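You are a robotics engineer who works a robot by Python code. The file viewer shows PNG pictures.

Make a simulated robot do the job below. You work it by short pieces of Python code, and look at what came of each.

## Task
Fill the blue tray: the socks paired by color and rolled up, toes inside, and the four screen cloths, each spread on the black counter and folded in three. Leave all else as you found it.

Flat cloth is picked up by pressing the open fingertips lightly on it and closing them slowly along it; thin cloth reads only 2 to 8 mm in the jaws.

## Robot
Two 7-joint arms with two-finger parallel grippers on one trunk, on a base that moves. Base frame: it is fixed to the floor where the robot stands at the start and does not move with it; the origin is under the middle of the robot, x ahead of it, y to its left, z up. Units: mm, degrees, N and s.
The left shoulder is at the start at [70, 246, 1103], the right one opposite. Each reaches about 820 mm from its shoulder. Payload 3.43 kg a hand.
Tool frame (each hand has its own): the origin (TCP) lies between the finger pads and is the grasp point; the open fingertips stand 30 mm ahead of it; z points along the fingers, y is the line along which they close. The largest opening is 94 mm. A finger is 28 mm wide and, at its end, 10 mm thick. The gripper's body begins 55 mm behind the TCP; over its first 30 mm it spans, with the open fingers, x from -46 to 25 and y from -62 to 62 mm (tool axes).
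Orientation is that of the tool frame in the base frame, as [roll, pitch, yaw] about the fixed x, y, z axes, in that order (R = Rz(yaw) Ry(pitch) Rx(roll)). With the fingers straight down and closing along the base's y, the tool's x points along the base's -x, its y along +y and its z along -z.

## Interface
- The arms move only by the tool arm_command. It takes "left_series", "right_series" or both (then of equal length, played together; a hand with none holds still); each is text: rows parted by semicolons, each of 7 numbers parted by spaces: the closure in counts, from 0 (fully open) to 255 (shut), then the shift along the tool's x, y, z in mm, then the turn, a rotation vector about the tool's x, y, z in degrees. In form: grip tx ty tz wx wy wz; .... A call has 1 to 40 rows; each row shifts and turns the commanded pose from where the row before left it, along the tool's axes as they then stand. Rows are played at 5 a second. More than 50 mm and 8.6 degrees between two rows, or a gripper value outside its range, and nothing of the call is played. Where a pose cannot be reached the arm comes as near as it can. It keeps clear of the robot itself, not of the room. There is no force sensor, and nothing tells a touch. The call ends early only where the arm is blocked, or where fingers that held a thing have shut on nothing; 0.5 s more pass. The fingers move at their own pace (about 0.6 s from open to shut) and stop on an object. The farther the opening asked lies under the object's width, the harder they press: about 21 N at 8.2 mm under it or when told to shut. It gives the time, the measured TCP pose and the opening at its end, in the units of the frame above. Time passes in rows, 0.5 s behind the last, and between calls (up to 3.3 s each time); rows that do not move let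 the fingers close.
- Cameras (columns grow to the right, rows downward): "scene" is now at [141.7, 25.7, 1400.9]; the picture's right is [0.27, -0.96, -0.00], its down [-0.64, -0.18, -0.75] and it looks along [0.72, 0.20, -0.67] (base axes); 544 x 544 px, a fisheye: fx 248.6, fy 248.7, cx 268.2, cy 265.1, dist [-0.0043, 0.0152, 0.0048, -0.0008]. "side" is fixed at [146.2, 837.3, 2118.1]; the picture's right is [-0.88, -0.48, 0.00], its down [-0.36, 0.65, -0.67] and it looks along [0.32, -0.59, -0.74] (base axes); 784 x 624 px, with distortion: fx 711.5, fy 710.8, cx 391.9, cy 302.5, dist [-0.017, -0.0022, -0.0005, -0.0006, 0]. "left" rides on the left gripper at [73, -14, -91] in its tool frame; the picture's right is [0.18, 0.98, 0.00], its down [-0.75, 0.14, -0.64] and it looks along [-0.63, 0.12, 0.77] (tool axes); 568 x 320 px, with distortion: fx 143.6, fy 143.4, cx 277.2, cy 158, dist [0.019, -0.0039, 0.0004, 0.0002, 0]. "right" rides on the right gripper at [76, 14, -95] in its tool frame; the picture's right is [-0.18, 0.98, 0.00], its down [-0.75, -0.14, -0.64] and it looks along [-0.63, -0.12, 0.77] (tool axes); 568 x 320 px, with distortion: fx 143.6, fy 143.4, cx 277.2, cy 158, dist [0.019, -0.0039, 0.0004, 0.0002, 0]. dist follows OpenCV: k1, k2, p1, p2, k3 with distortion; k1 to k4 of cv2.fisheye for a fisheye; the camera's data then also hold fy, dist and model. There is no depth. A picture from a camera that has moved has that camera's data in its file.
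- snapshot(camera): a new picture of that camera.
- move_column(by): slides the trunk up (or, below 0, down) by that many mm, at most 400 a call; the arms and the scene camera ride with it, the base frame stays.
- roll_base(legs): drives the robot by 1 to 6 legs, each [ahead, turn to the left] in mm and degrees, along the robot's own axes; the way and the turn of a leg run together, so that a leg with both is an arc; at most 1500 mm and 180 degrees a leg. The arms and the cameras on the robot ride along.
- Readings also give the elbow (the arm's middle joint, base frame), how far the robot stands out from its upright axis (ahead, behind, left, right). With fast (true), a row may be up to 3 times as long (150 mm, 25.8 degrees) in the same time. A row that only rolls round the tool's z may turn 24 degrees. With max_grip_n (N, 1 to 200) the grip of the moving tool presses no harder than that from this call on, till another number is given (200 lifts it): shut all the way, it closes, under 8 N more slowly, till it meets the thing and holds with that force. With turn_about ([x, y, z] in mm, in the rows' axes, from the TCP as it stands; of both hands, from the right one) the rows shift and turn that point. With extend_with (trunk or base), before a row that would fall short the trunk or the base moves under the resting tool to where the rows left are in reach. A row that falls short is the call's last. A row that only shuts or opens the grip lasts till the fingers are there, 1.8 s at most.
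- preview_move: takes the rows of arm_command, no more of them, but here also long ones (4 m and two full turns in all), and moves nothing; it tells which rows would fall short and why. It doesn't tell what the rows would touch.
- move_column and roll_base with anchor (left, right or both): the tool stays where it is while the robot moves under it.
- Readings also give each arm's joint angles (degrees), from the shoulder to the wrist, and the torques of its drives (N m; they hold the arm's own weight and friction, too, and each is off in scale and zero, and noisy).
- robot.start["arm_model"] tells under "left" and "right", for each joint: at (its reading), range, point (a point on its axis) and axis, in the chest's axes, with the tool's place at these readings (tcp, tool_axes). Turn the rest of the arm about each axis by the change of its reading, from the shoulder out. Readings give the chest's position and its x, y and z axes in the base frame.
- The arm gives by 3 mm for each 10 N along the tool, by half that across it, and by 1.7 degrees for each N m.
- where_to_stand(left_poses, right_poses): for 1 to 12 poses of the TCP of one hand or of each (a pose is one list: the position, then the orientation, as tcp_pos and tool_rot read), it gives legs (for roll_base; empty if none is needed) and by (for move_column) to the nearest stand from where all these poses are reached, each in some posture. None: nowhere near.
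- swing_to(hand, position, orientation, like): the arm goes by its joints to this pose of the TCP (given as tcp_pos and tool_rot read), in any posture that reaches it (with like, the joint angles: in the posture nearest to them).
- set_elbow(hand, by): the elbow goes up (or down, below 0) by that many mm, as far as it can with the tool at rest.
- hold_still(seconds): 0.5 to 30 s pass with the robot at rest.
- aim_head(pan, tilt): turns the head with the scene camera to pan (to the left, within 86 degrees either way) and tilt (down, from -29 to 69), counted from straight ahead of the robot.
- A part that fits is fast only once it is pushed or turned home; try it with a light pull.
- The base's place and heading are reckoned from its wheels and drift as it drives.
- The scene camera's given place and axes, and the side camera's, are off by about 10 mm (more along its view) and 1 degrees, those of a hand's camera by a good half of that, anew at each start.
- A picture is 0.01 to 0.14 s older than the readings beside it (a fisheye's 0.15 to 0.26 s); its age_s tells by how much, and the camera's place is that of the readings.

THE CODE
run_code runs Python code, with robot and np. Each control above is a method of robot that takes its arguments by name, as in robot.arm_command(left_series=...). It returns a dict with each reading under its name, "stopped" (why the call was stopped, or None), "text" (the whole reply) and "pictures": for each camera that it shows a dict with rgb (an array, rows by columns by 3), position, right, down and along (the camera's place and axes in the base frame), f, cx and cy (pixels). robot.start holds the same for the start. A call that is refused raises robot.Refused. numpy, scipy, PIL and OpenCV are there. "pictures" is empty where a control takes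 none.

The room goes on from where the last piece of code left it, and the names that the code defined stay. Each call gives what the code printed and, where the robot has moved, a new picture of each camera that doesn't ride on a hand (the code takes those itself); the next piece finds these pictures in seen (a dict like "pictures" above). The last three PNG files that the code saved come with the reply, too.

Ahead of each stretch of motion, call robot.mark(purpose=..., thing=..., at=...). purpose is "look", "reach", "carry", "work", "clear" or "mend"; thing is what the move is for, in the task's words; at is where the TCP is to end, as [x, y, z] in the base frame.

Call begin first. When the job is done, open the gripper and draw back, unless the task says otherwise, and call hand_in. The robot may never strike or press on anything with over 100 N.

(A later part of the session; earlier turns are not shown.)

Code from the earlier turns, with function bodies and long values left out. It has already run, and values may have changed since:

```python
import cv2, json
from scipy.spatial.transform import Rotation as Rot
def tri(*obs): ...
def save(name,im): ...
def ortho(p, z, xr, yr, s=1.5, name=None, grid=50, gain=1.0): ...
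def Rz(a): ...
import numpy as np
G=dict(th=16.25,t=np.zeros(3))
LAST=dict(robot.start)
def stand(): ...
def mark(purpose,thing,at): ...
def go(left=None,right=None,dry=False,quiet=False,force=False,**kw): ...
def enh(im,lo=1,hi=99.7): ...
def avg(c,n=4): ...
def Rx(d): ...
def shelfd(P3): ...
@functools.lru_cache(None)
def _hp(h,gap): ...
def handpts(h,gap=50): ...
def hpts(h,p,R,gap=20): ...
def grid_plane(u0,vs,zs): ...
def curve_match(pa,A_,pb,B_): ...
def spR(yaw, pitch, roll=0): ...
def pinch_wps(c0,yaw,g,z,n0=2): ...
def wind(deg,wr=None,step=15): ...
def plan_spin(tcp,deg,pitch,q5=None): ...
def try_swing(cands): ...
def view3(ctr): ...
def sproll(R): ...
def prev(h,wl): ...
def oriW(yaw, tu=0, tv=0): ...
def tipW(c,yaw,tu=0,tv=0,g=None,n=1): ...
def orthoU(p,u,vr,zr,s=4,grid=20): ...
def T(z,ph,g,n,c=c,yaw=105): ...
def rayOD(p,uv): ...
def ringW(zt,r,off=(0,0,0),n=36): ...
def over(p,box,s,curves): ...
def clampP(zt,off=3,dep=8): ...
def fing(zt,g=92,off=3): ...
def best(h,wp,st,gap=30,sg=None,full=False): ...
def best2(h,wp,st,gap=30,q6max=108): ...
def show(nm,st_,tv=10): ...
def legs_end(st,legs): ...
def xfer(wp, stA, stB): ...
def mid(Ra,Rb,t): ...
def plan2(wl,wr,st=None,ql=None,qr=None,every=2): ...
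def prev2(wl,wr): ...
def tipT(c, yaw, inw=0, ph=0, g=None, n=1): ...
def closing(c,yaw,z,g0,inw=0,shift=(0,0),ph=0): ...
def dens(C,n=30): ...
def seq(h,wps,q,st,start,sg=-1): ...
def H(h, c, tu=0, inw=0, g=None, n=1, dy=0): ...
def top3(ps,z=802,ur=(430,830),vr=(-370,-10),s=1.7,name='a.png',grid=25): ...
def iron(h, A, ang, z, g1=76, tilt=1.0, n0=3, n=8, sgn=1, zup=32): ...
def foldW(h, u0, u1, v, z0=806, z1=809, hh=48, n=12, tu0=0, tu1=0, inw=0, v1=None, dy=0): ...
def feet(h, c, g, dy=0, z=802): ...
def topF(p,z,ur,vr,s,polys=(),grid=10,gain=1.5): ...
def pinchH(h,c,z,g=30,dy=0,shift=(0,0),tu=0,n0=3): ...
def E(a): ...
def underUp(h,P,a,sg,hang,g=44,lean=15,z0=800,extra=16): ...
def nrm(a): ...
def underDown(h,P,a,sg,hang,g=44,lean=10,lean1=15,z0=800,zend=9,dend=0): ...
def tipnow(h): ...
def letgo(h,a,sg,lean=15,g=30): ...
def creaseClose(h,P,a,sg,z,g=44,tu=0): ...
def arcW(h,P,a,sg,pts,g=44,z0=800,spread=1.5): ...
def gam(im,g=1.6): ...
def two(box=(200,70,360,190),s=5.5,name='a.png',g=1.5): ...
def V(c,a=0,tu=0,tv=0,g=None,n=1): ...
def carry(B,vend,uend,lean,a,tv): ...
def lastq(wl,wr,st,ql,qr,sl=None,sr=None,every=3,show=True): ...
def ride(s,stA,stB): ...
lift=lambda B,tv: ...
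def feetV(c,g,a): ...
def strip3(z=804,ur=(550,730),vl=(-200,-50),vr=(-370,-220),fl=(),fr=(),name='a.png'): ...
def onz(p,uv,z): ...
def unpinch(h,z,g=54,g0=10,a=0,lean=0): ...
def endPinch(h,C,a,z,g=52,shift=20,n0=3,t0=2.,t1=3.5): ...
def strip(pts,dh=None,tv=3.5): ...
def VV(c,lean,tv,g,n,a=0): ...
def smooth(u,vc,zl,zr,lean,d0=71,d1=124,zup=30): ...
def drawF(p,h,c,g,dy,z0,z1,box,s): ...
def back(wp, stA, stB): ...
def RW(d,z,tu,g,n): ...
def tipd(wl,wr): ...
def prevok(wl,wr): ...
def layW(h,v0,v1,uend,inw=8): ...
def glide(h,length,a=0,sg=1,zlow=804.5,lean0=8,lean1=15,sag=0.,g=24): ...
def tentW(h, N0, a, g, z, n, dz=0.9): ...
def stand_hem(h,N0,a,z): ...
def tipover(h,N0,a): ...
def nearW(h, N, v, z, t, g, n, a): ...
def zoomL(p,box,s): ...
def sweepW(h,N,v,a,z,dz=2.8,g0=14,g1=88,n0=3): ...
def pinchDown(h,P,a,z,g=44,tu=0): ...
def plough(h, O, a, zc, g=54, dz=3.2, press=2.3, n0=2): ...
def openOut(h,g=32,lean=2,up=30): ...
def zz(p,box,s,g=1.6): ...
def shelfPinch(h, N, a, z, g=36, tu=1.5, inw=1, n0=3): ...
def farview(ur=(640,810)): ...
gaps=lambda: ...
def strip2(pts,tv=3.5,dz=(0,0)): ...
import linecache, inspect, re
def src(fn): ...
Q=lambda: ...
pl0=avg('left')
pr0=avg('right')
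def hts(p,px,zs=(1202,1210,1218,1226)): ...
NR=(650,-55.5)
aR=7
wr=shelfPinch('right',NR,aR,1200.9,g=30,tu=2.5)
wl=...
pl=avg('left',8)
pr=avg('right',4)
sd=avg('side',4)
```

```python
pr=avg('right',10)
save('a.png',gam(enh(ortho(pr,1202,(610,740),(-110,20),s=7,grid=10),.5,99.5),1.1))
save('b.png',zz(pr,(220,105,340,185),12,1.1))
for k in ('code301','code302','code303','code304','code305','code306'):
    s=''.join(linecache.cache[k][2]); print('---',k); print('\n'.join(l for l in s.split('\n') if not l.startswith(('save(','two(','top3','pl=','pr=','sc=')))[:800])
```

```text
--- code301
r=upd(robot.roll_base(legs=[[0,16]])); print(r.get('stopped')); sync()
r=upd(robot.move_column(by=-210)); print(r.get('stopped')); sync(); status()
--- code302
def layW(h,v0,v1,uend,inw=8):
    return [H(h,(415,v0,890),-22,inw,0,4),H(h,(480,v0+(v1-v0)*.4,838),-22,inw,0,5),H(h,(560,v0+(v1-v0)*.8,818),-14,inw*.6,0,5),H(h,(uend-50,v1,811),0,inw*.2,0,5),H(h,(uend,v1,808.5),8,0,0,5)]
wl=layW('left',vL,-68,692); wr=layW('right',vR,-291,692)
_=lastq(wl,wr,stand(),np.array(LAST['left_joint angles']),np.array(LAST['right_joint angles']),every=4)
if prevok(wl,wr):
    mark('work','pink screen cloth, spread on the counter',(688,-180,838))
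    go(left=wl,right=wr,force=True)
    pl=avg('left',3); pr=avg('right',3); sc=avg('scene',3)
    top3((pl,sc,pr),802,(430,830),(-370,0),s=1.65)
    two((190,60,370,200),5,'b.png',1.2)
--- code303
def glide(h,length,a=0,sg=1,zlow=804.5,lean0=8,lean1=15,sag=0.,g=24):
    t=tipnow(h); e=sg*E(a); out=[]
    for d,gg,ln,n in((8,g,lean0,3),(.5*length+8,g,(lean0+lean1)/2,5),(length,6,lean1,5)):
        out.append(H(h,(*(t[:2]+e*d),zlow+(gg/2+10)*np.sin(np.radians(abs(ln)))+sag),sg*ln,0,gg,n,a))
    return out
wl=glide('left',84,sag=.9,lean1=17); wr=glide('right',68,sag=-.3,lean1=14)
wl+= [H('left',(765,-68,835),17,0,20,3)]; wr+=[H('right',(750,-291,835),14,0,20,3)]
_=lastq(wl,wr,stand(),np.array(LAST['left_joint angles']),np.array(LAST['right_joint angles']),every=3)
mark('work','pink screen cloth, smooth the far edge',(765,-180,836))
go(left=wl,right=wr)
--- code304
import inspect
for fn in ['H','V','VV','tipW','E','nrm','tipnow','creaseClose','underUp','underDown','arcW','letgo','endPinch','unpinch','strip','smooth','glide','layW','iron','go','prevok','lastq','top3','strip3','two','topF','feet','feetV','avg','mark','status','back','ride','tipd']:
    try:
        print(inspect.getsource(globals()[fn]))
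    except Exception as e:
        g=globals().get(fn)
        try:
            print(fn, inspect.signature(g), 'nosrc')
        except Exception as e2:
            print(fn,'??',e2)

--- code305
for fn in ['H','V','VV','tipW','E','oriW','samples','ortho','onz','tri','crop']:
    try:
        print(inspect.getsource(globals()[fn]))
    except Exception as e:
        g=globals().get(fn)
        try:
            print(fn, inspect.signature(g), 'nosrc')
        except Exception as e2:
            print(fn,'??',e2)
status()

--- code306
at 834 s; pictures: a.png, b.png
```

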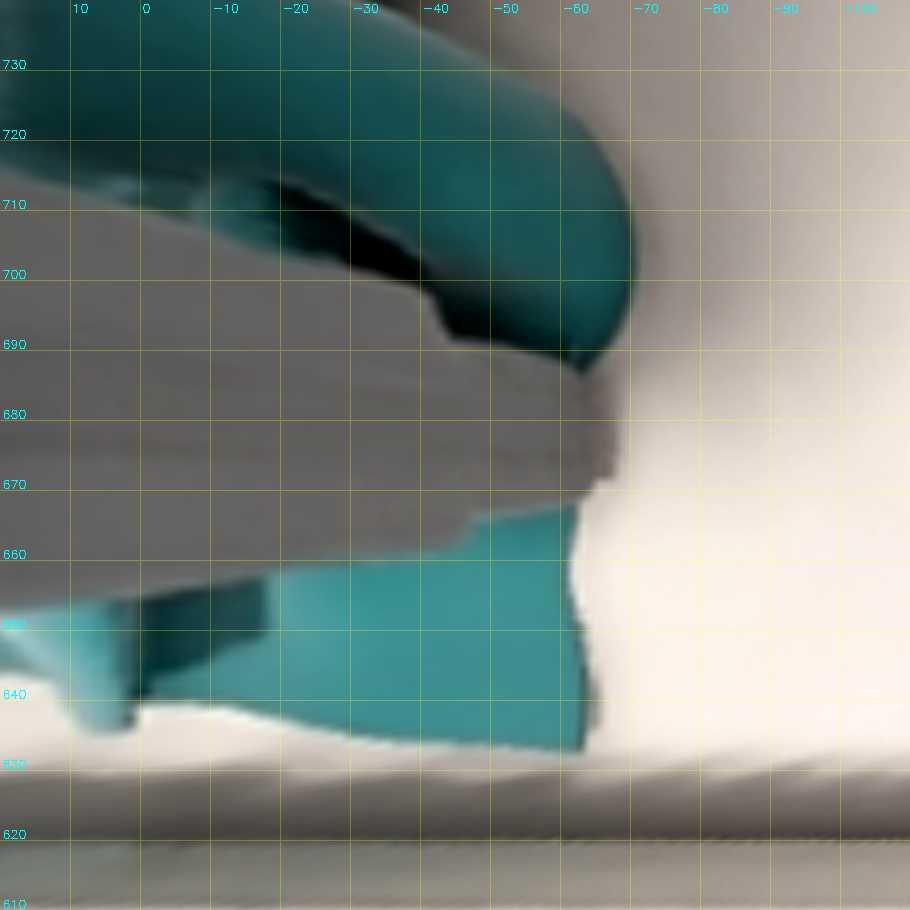

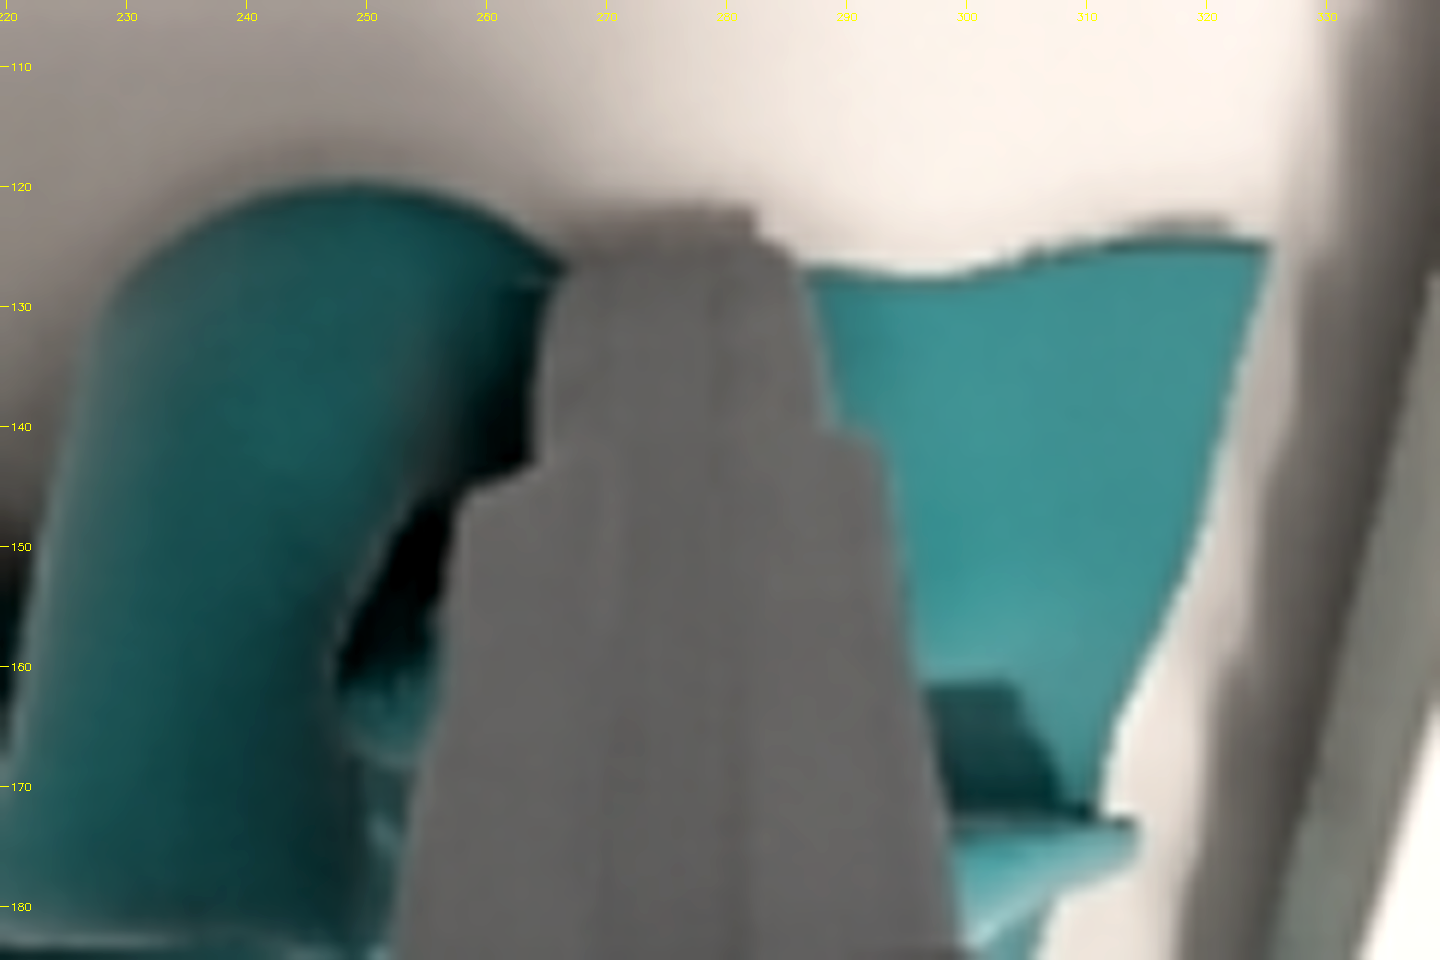

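```python
def shelfPinch2(h,N,a,zn,zf,g=32,inw=1,n0=3,up=22):
    # zn, zf: heights of the near and the far finger's tip; the far finger stays put
    e=E(a); N=np.array(N,float)
    def W(gg,dz,n,gc=None,lim=7.5):
        t=min(np.degrees(np.arcsin((zf-zn)/(gg+10))),lim); c=N+e*(g-gg/2)
        return H(h,(*c,zn+dz+(gg/2+5)*np.sin(np.radians(t))),t,inw,gg if gc is None else gc,n,a)
    return [W(g,up,n0),W(g,0,3),W(g,0,1),W(14,.2,6),W(8,1.4,1,0),W(8,3,3,0)]
NR=(642,-45.5); aR=0
wr=[H('right',(674,-52,1210),3.5,1,10,2,5)]+shelfPinch2('right',NR,aR,1199.0,1201.8,31,n0=3,up=11)
wl=[H('left',(716,90,1213),4,0,6,2),H('left',(700,91,1236),3,1,18,3),H('left',(658,94,1238),2,1,34,4)]
_=lastq(wl,wr,stand(),*Q(),every=3)
assert prevok(wl,wr)
mark('mend','teal screen cloth (right corner, pinched anew)',(666,-45,1233))
go(left=wl,right=wr,force=True)
pl=avg('left',8);pr=avg('right',4);sd=avg('side',4)
save('a.png',gam(enh(topF(pl,1202,(610,740),(10,140),7,feet('left',(658,91),34,0),gain=1.0),.5,99.5),1.3))
save('b.png',np.hstack([zz(pl,(215,80,335,180),7.4,1.3),zz(pr,(215,80,335,180),7.4,1.1)]))
save('c.png',zz(sd,(250,280,350,370),10,1.2))
```

```text
0 [ 714.   90. 1236.] (array([ 105,   10,   92,   31,  -43, -126,  -40]), ('shelf', 14)) | [ 673.  -53. 1237.] (array([ 121,  -14,   53,   34,   -4, -111,   -5]), ('shelf', 16)) 34
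3 [ 705.   91. 1261.] (array([ 108,    8,   93,   26,  -38, -132,  -38]), ('shelf', 40)) | [ 659.  -48. 1241.] (array([ 122,  -13,   57,   38,   -7, -110,    3]), ('rimF', 18)) 37
6 [ 676.   93. 1267.] (array([ 110,   19,   91,   45,  -32, -133,  -29]), ('rimF', 38)) | [ 655.  -46. 1233.] (array([ 122,  -12,   57,   41,   -9, -108,    5]), ('rimF', 10)) 36
8 [ 657.   95. 1268.] (array([ 110,   24,   91,   54,  -30, -134,  -25]), ('rimF', 21)) | [ 655.  -46. 1230.] (array([ 122,  -12,   57,   41,  -10, -108,    5]), ('shelf', 8)) 36
every row is in reach
t 838.0 stand [ 113.6 -260.8   16.  1255.3]
left [ 656.5   94.6 1269. ] ypr [-90.    0.7   2. ] gap 33.8 dcmd [-0.4  0.1  1. ] q [ 109.   24.   93.   54.  -31. -136.  -23.] ('rimF', 22, array([ 338.,  155., 1347.]))
right [ 665.   -46.  1234.1] ypr [89.9  1.  -7.5] gap 0.0 dcmd [-0.1  0.   1.2] q [ 124.  -13.   53.   42.   -9. -104.    2.] ('shelf', 13, array([ 454., -328., 1396.]))
at 838 s; pictures: scene, side, a.png, b.png, c.png
```

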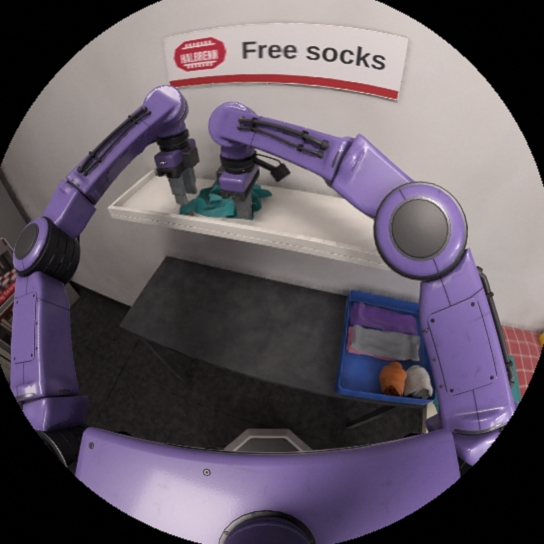

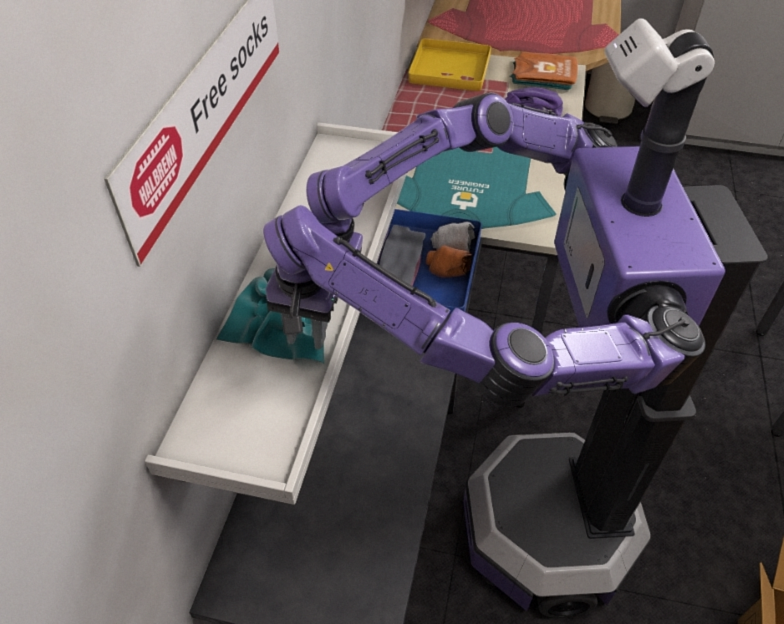

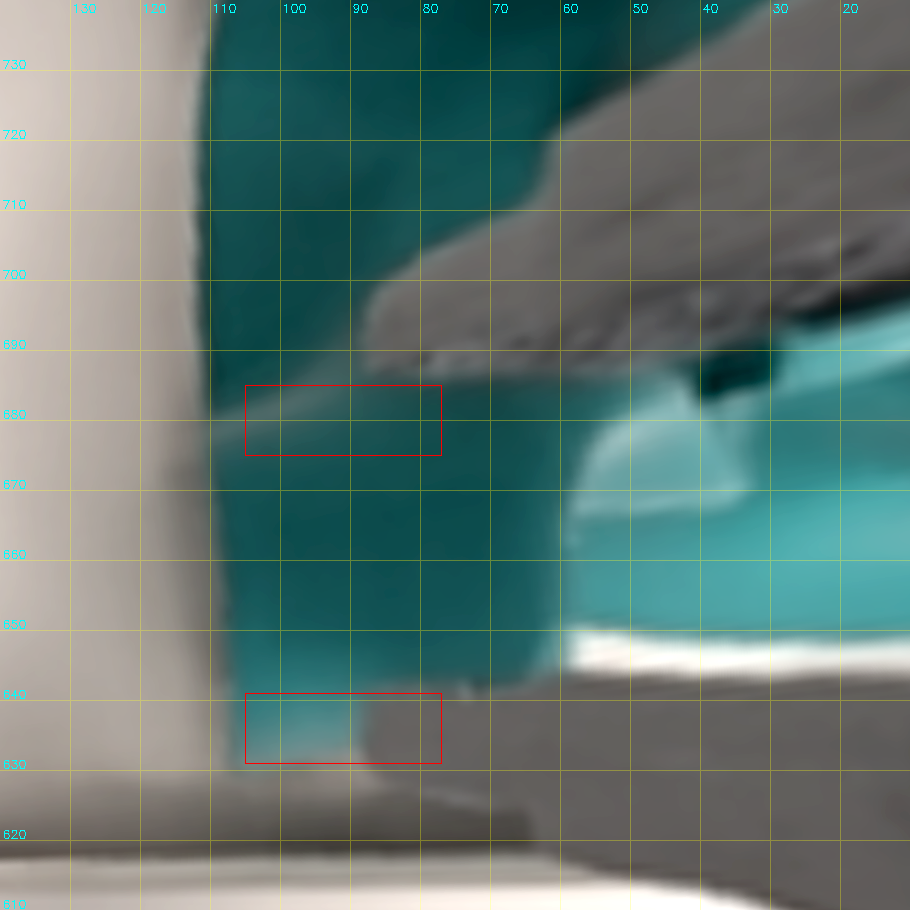

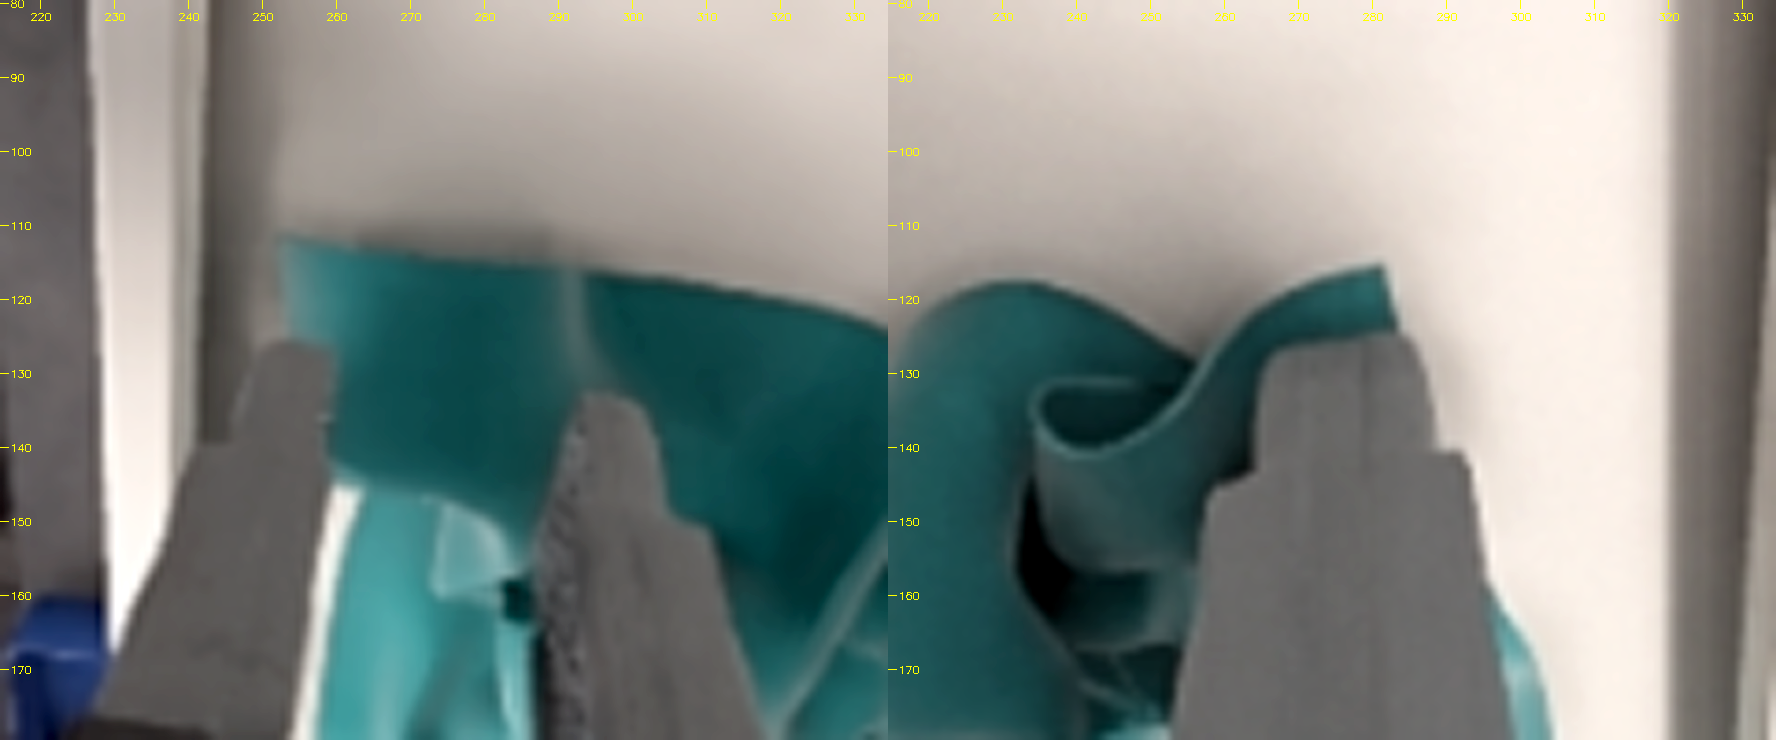

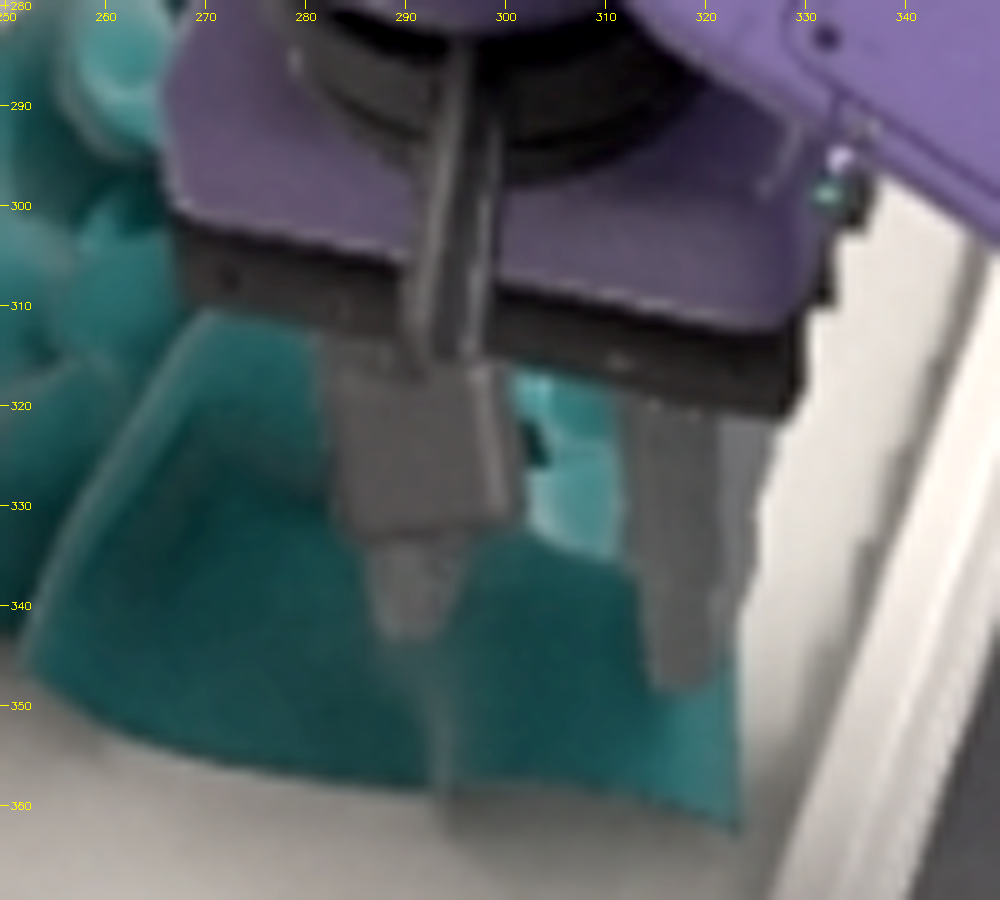

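```python
print(onz(pr,(281.5,115.5),1201.5), onz(pr,(258,128),1204))
zR=1199.3; NR=np.array([643,-50.]); aR=0
def Wn(h,N,a,g,zn,t,n,gc=None,inw=1): return H(h,(*(np.array(N)+E(a)*g/2),zn+(g/2+5)*np.sin(np.radians(t))),t,inw,g if gc is None else gc,n,a)
wr=[Wn('right',(671,-47),0,0,zR,2.5,3),Wn('right',NR,0,0,zR,2.5,6),Wn('right',NR,0,14,zR,5,2),Wn('right',NR,0,36,zR,4,4),Wn('right',NR,0,36,zR,.7,2),Wn('right',NR,0,36,zR,.7,1)]
NL=(641,96); aL=10; zL=1198.3
wl=[Wn('left',NL,aL,41,1226,.7,6),Wn('left',NL,aL,41,zL,.7,7),Wn('left',NL,aL,41,zL,.7,5)]
_=lastq(wl,wr,stand(),*Q(),every=3)
assert prevok(wl,wr)
go(left=wl,right=wr,force=True)
pl=avg('left',8);pr=avg('right',8)
save('a.png',np.hstack([gam(enh(topF(pl,1202,(610,740),(10,140),7,gain=1.0),.5,99.5),1.3),gam(enh(topF(pr,1202,(610,740),(-110,20),7,gain=1.0),.5,99.5),1.1)]))
save('b.png',np.hstack([zz(pl,(215,80,335,180),7.4,1.3),zz(pr,(215,80,335,180),7.4,1.1)]))
```

```text
[ 663.31924114  -66.14533515 1201.5       ] [ 687.13531047  -57.79348849 1204.        ]
0 [ 657.   95. 1267.] (array([ 109,   24,   93,   53,  -31, -136,  -22]), ('rimF', 20)) | [ 667.  -46. 1232.] (array([ 122,  -13,   54,   39,   -8, -106,    2]), ('shelf', 10)) 37
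3 [ 660.   99. 1261.] (array([ 109,   23,   92,   52,  -31, -135,  -18]), ('rimF', 15)) | [ 668.  -48. 1229.] (array([ 118,  -14,   59,   34,   -9, -113,    4]), ('shelf', 9)) 40
6 [ 661.  100. 1253.] (array([ 108,   24,   92,   52,  -32, -134,  -16]), ('rimF', 9)) | [ 649.  -50. 1229.] (array([ 122,  -10,   59,   44,  -10, -108,    6]), ('shelf', 9)) 43
9 [ 661.  100. 1238.] (array([ 106,   25,   92,   55,  -34, -132,  -16]), ('rimF', 8)) | [ 644.  -51. 1230.] (array([ 124,   -9,   59,   48,  -12, -105,    7]), ('shelf', 9)) 43
12 [ 661.  100. 1229.] (array([ 106,   25,   92,   56,  -35, -131,  -17]), ('rimF', 7)) | [ 654.  -51. 1231.] (array([ 122,  -10,   60,   45,  -13, -107,    6]), ('shelf', 9)) 42
15 [ 661.  100. 1229.] (array([ 106,   25,   92,   56,  -35, -131,  -17]), ('rimF', 7)) | [ 660.  -51. 1230.] (array([ 119,  -11,   61,   39,  -11, -111,    6]), ('shelf', 9)) 41
17 [ 661.  100. 1229.] (array([ 106,   25,   92,   56,  -35, -131,  -17]), ('rimF', 7)) | [ 661.  -51. 1230.] (array([ 118,  -12,   62,   36,  -10, -114,    6]), ('shelf', 9)) 41
every row is in reach
t 841.7 stand [ 112.5 -261.3   16.  1255.8]
left [ 659.8   99.7 1231. ] ypr [-80.2   1.    0.7] gap 39.4 dcmd [-0.9 -0.3  2.4] q [ 106.   25.   91.   56.  -35. -131.  -17.] ('rimF', 6, array([ 338.,  161., 1332.]))
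right [ 659.9  -52.2 1233.2] ypr [89.8  1.  -1.2] gap 36.2 dcmd [-0.7 -1.7  3.6] q [ 121.  -14.   53.   36.   -2. -111.    3.] ('rimF', 11, array([ 458., -324., 1384.]))
at 842 s; pictures: scene, side, a.png, b.png
```

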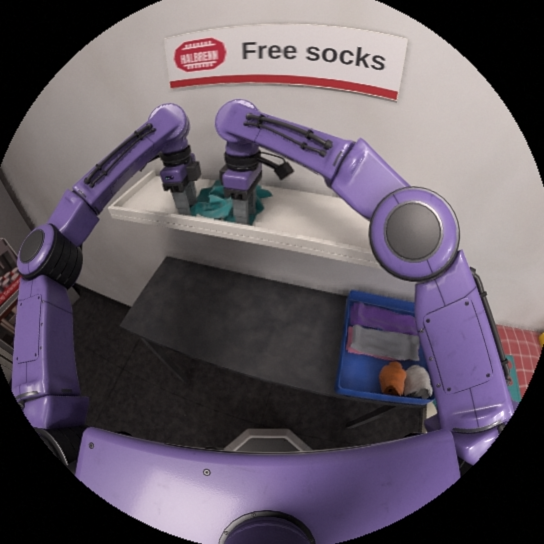

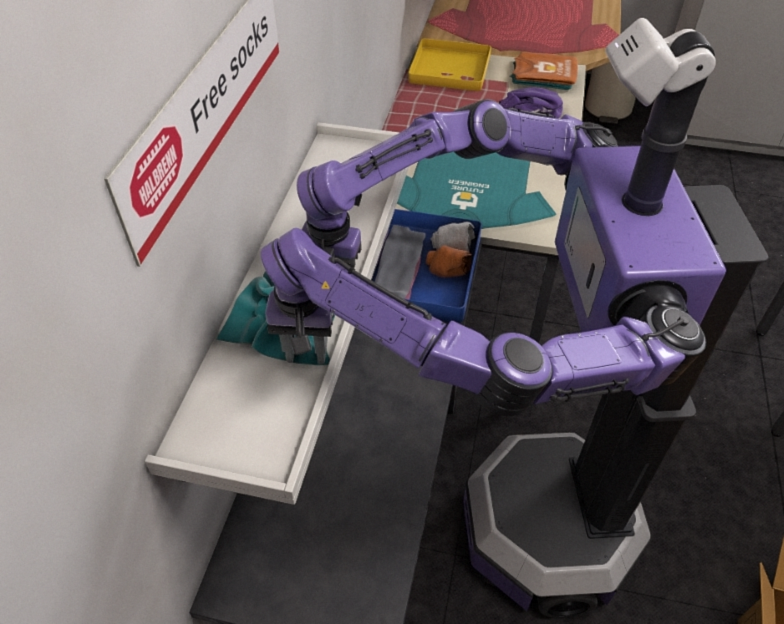

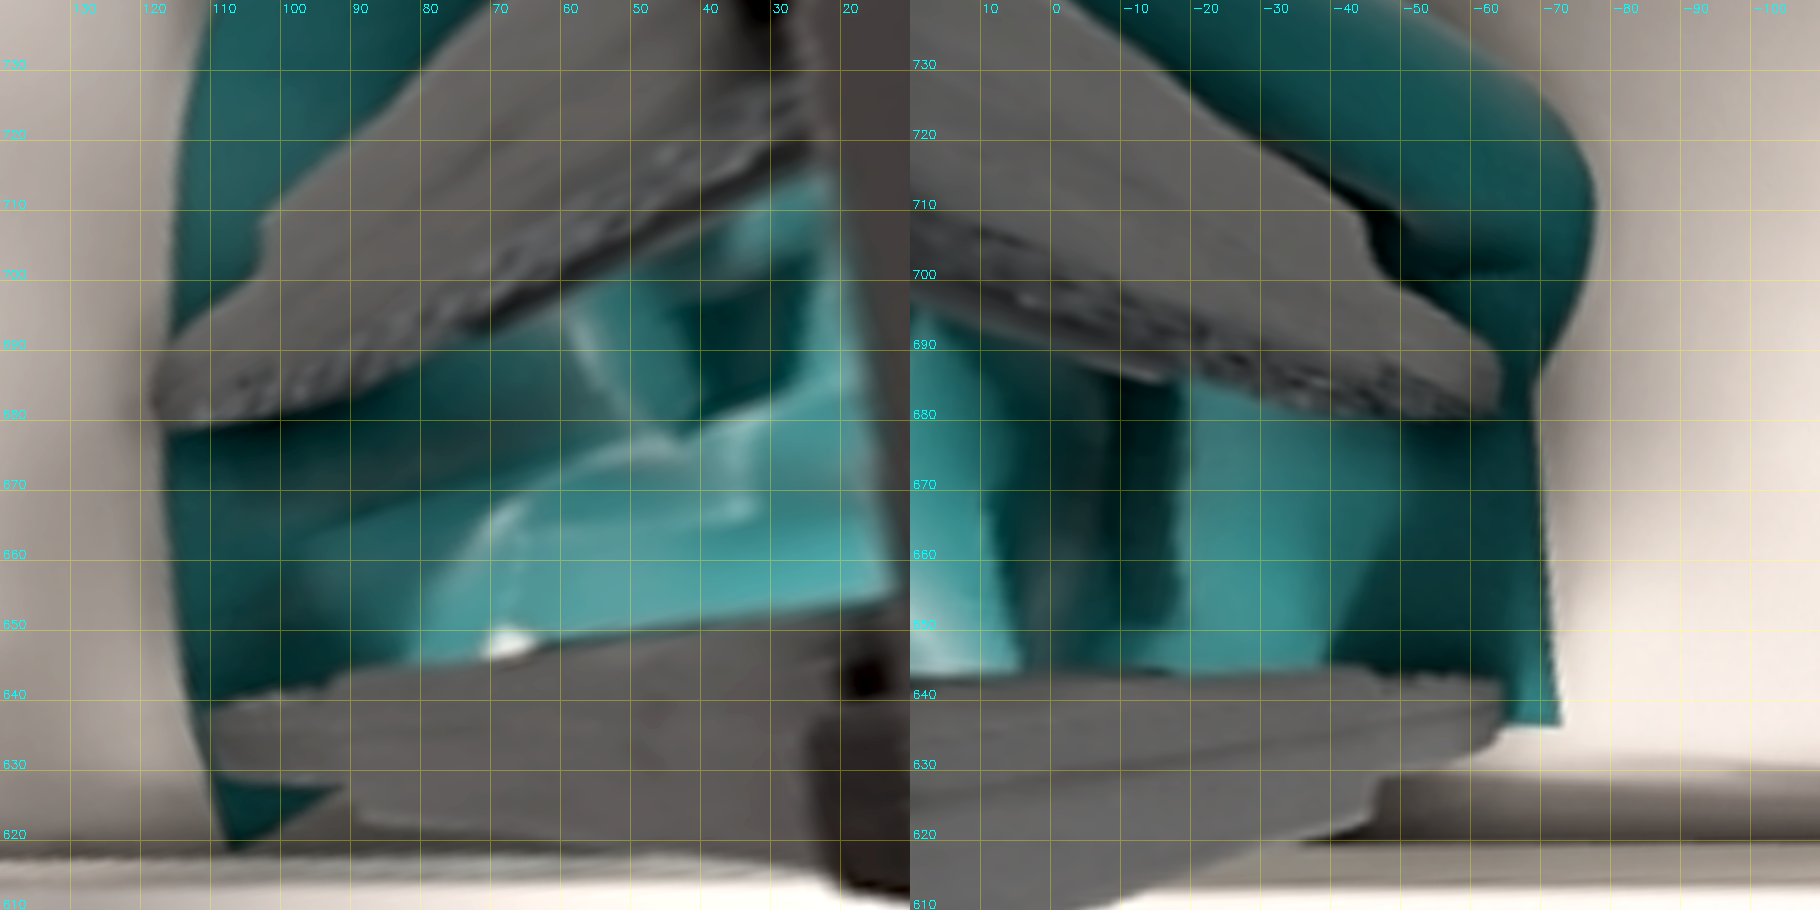

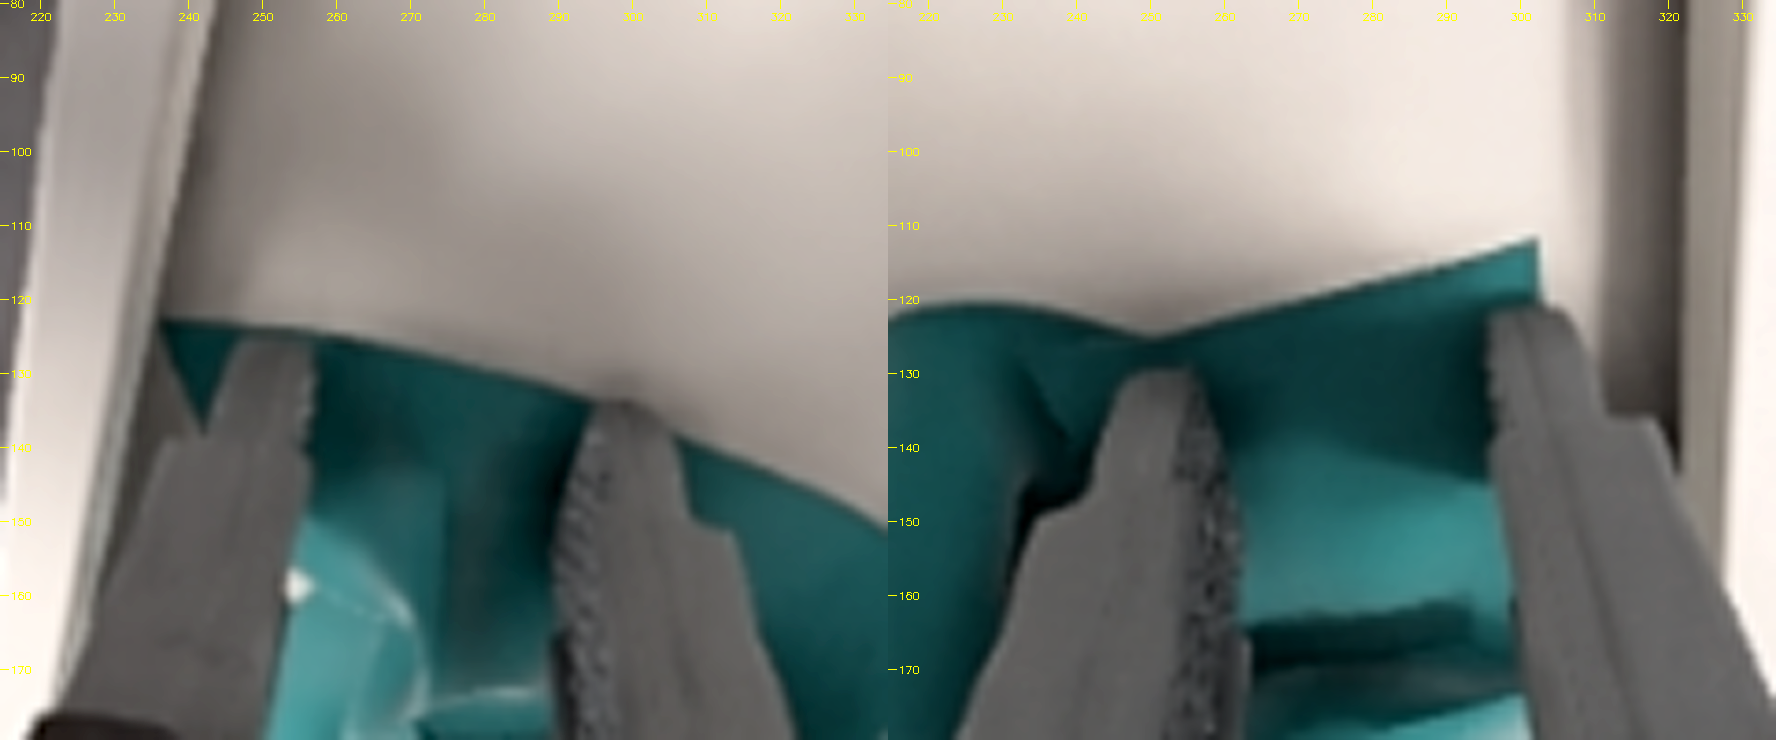

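```python
wr=[Wn('right',NR,0,36,zR+.5,6,1),Wn('right',NR,0,28,zR+.5,7,2),Wn('right',NR,0,28,zR,.5,2),Wn('right',NR,0,28,zR,.5,1)]
go(right=wr,force=True)
pr=avg('right',8)
save('a.png',gam(enh(topF(pr,1202,(610,740),(-110,20),7,gain=1.0),.5,99.5),1.1))
```

```text
t 843.2 stand [ 112.6 -261.2   16.  1255.8]
left [ 659.8   99.8 1231. ] ypr [-80.2   1.    0.7] gap 39.7 dcmd [-0.9 -0.2  2.4] q [ 106.   25.   91.   56.  -34. -131.  -17.] ('rimF', 6, array([ 338.,  161., 1332.]))
right [ 656.4  -51.9 1232.7] ypr [89.9  1.2 -0.8] gap 27.0 dcmd [-0.3 -1.4  3.2] q [ 122.  -13.   53.   38.   -2. -110.    3.] ('rimF', 11, array([ 457., -326., 1388.]))
at 843 s; pictures: scene, side, a.png
```

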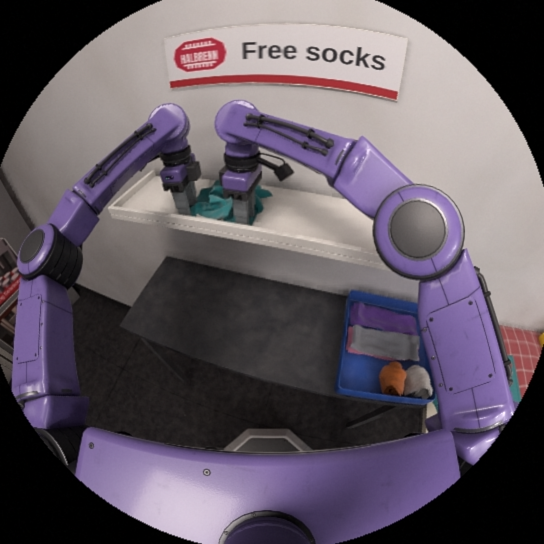

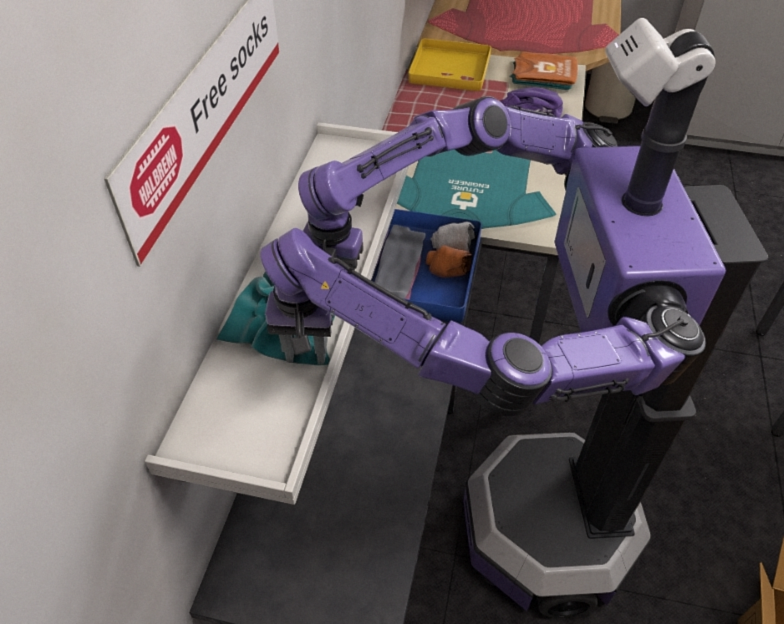

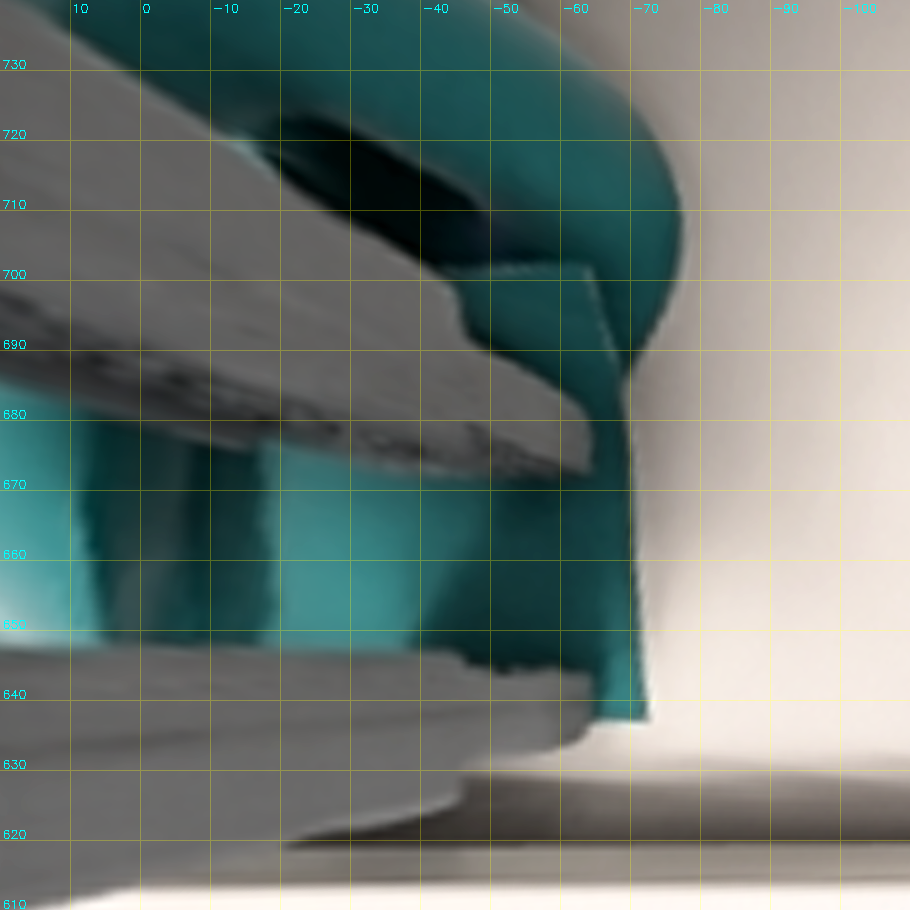

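```python
def closeFar(h,N,a,g,z,t=.5,n=6,inw=1):
    e=E(a); N=np.array(N,float); W=lambda d,zz_,tt,gg,k:H(h,(*(N+e*d),zz_),tt,inw,gg,k,a)
    return [W(g-7.5,z+.3,t,14,n),W(g-3.5,z+1.0,t,0,1),W(g-1.5,z+1.6,t,0,1),W(g-1.5,z+3.2,t,0,3)]
wl=closeFar('left',NL,aL,40,1198.6,.7,7); wr=closeFar('right',NR,0,28,1199.7,.4,7)
go(left=wl,right=wr,force=True)
pl=avg('left',4);pr=avg('right',4)
print(gaps())
save('b.png',np.hstack([zz(pl,(215,80,335,180),7.4,1.3),zz(pr,(215,80,335,180),7.4,1.1)]))
```

```text
t 845.9 stand [ 113.4 -260.9   16.  1255.7]
left [ 678.3  103.  1233. ] ypr [-80.2   0.9   0.8] gap 2.7 dcmd [-0.2 -0.1  1.2] q [ 106.   20.   91.   47.  -36. -131.  -21.] ('shelf', 12, array([ 353.,  140., 1333.]))
right [ 669.   -50.9 1233.8] ypr [89.9  0.7 -0.3] gap 0.0 dcmd [-0.3 -0.4  0.9] q [ 118.  -17.   53.   27.    1. -117.    3.] ('shelf', 14, array([ 457., -308., 1367.]))
[2.7, 0.0]
at 846 s; pictures: scene, side, b.png
```

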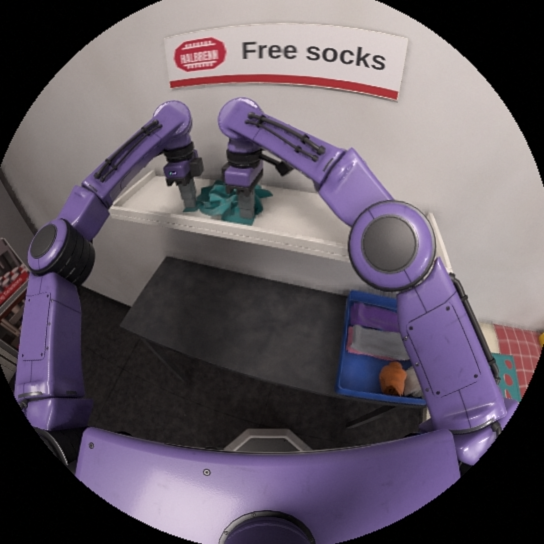

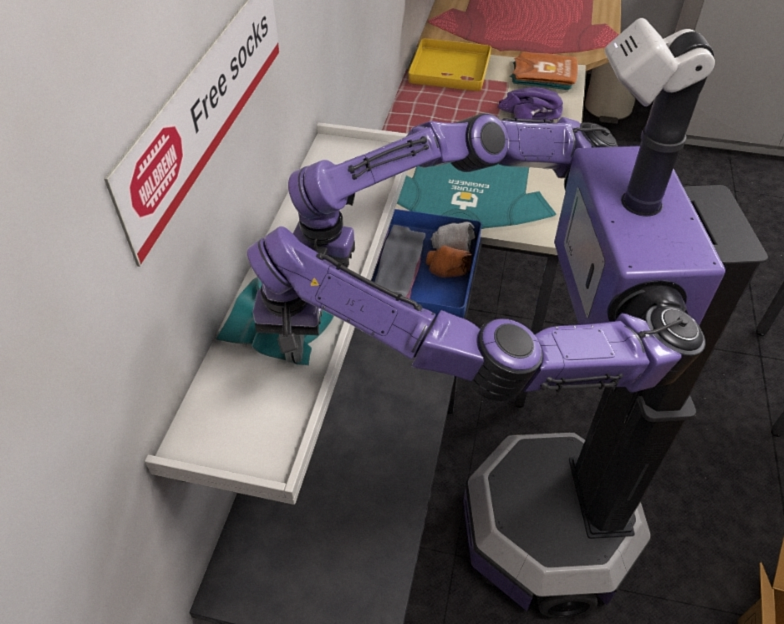

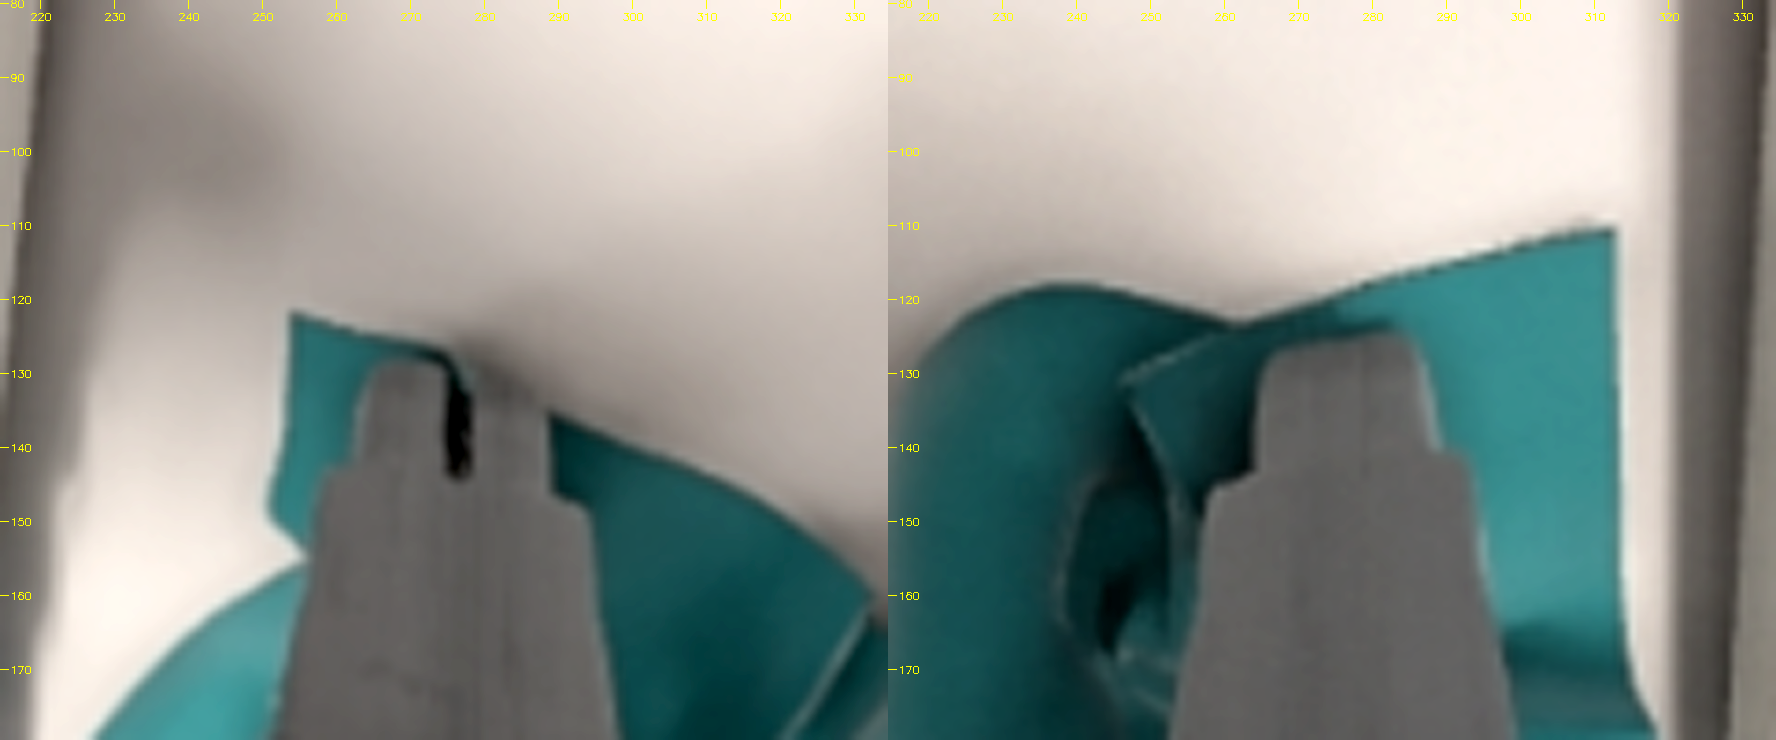

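```python
def act(h):
    p=np.array(LAST[h+'_tcp_pos'],float); R=Rot.from_euler('xyz',LAST[h+'_tool_rot'],degrees=True).as_matrix(); g=[LAST[k] for k in LAST if k.startswith(h) and ('opening' in k or 'gap' in k)][0]
    t=p+30*R[:,2]; return [round(float((t+s*R[:,1]*(g/2+5))[2]),2) for s in(-1,1)],(Rz(-G['th'])@R[:,1]).round(3)
print([k for k in LAST if k.startswith('right')])
NR=np.array([645,-54.])
wr=[Wn('right',(666,-51),0,6,1209,1.5,1),Wn('right',NR+[4,0],0,22,1209,3,2),Wn('right',NR,0,27,1205,3.5,1),Wn('right',NR,0,27,1198.6,3.5,2),Wn('right',NR,0,27,1198.6,3.5,1)]
go(right=wr,force=True)
try: print(act('right'),act('left'))
except Exception as e: print(e)
pr=avg('right',8)
save('a.png',gam(enh(topF(pr,1202,(610,740),(-110,20),7,gain=1.0),.5,99.5),1.1))
```

```text
['right_tcp_pos', 'right_tool_rot', 'right_finger_gap', 'right_joint angles', 'right_joint torques', 'right_elbow', "right joints allow a turn about the tool's z of"]
t 847.3 stand [ 113.  -261.    16.  1255.9]
left [ 677.9  102.9 1233.2] ypr [-80.2   0.9   0.9] gap 2.7 dcmd [-0.5 -0.2  1.4] q [ 106.   20.   91.   47.  -36. -131.  -21.] ('shelf', 13, array([ 353.,  140., 1333.]))
right [ 656.8  -55.5 1233. ] ypr [89.9  1.  -3.5] gap 26.7 dcmd [ 0.1 -1.   3.3] q [ 125.  -11.   52.   44.   -4. -105.    2.] ('shelf', 12, array([ 456., -336., 1401.]))
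([1204.18, 1201.94], array([-0.998,  0.002, -0.061])) ([1203.11, 1203.31], array([0.985, 0.17 , 0.016]))
at 847 s; pictures: scene, side, a.png
```

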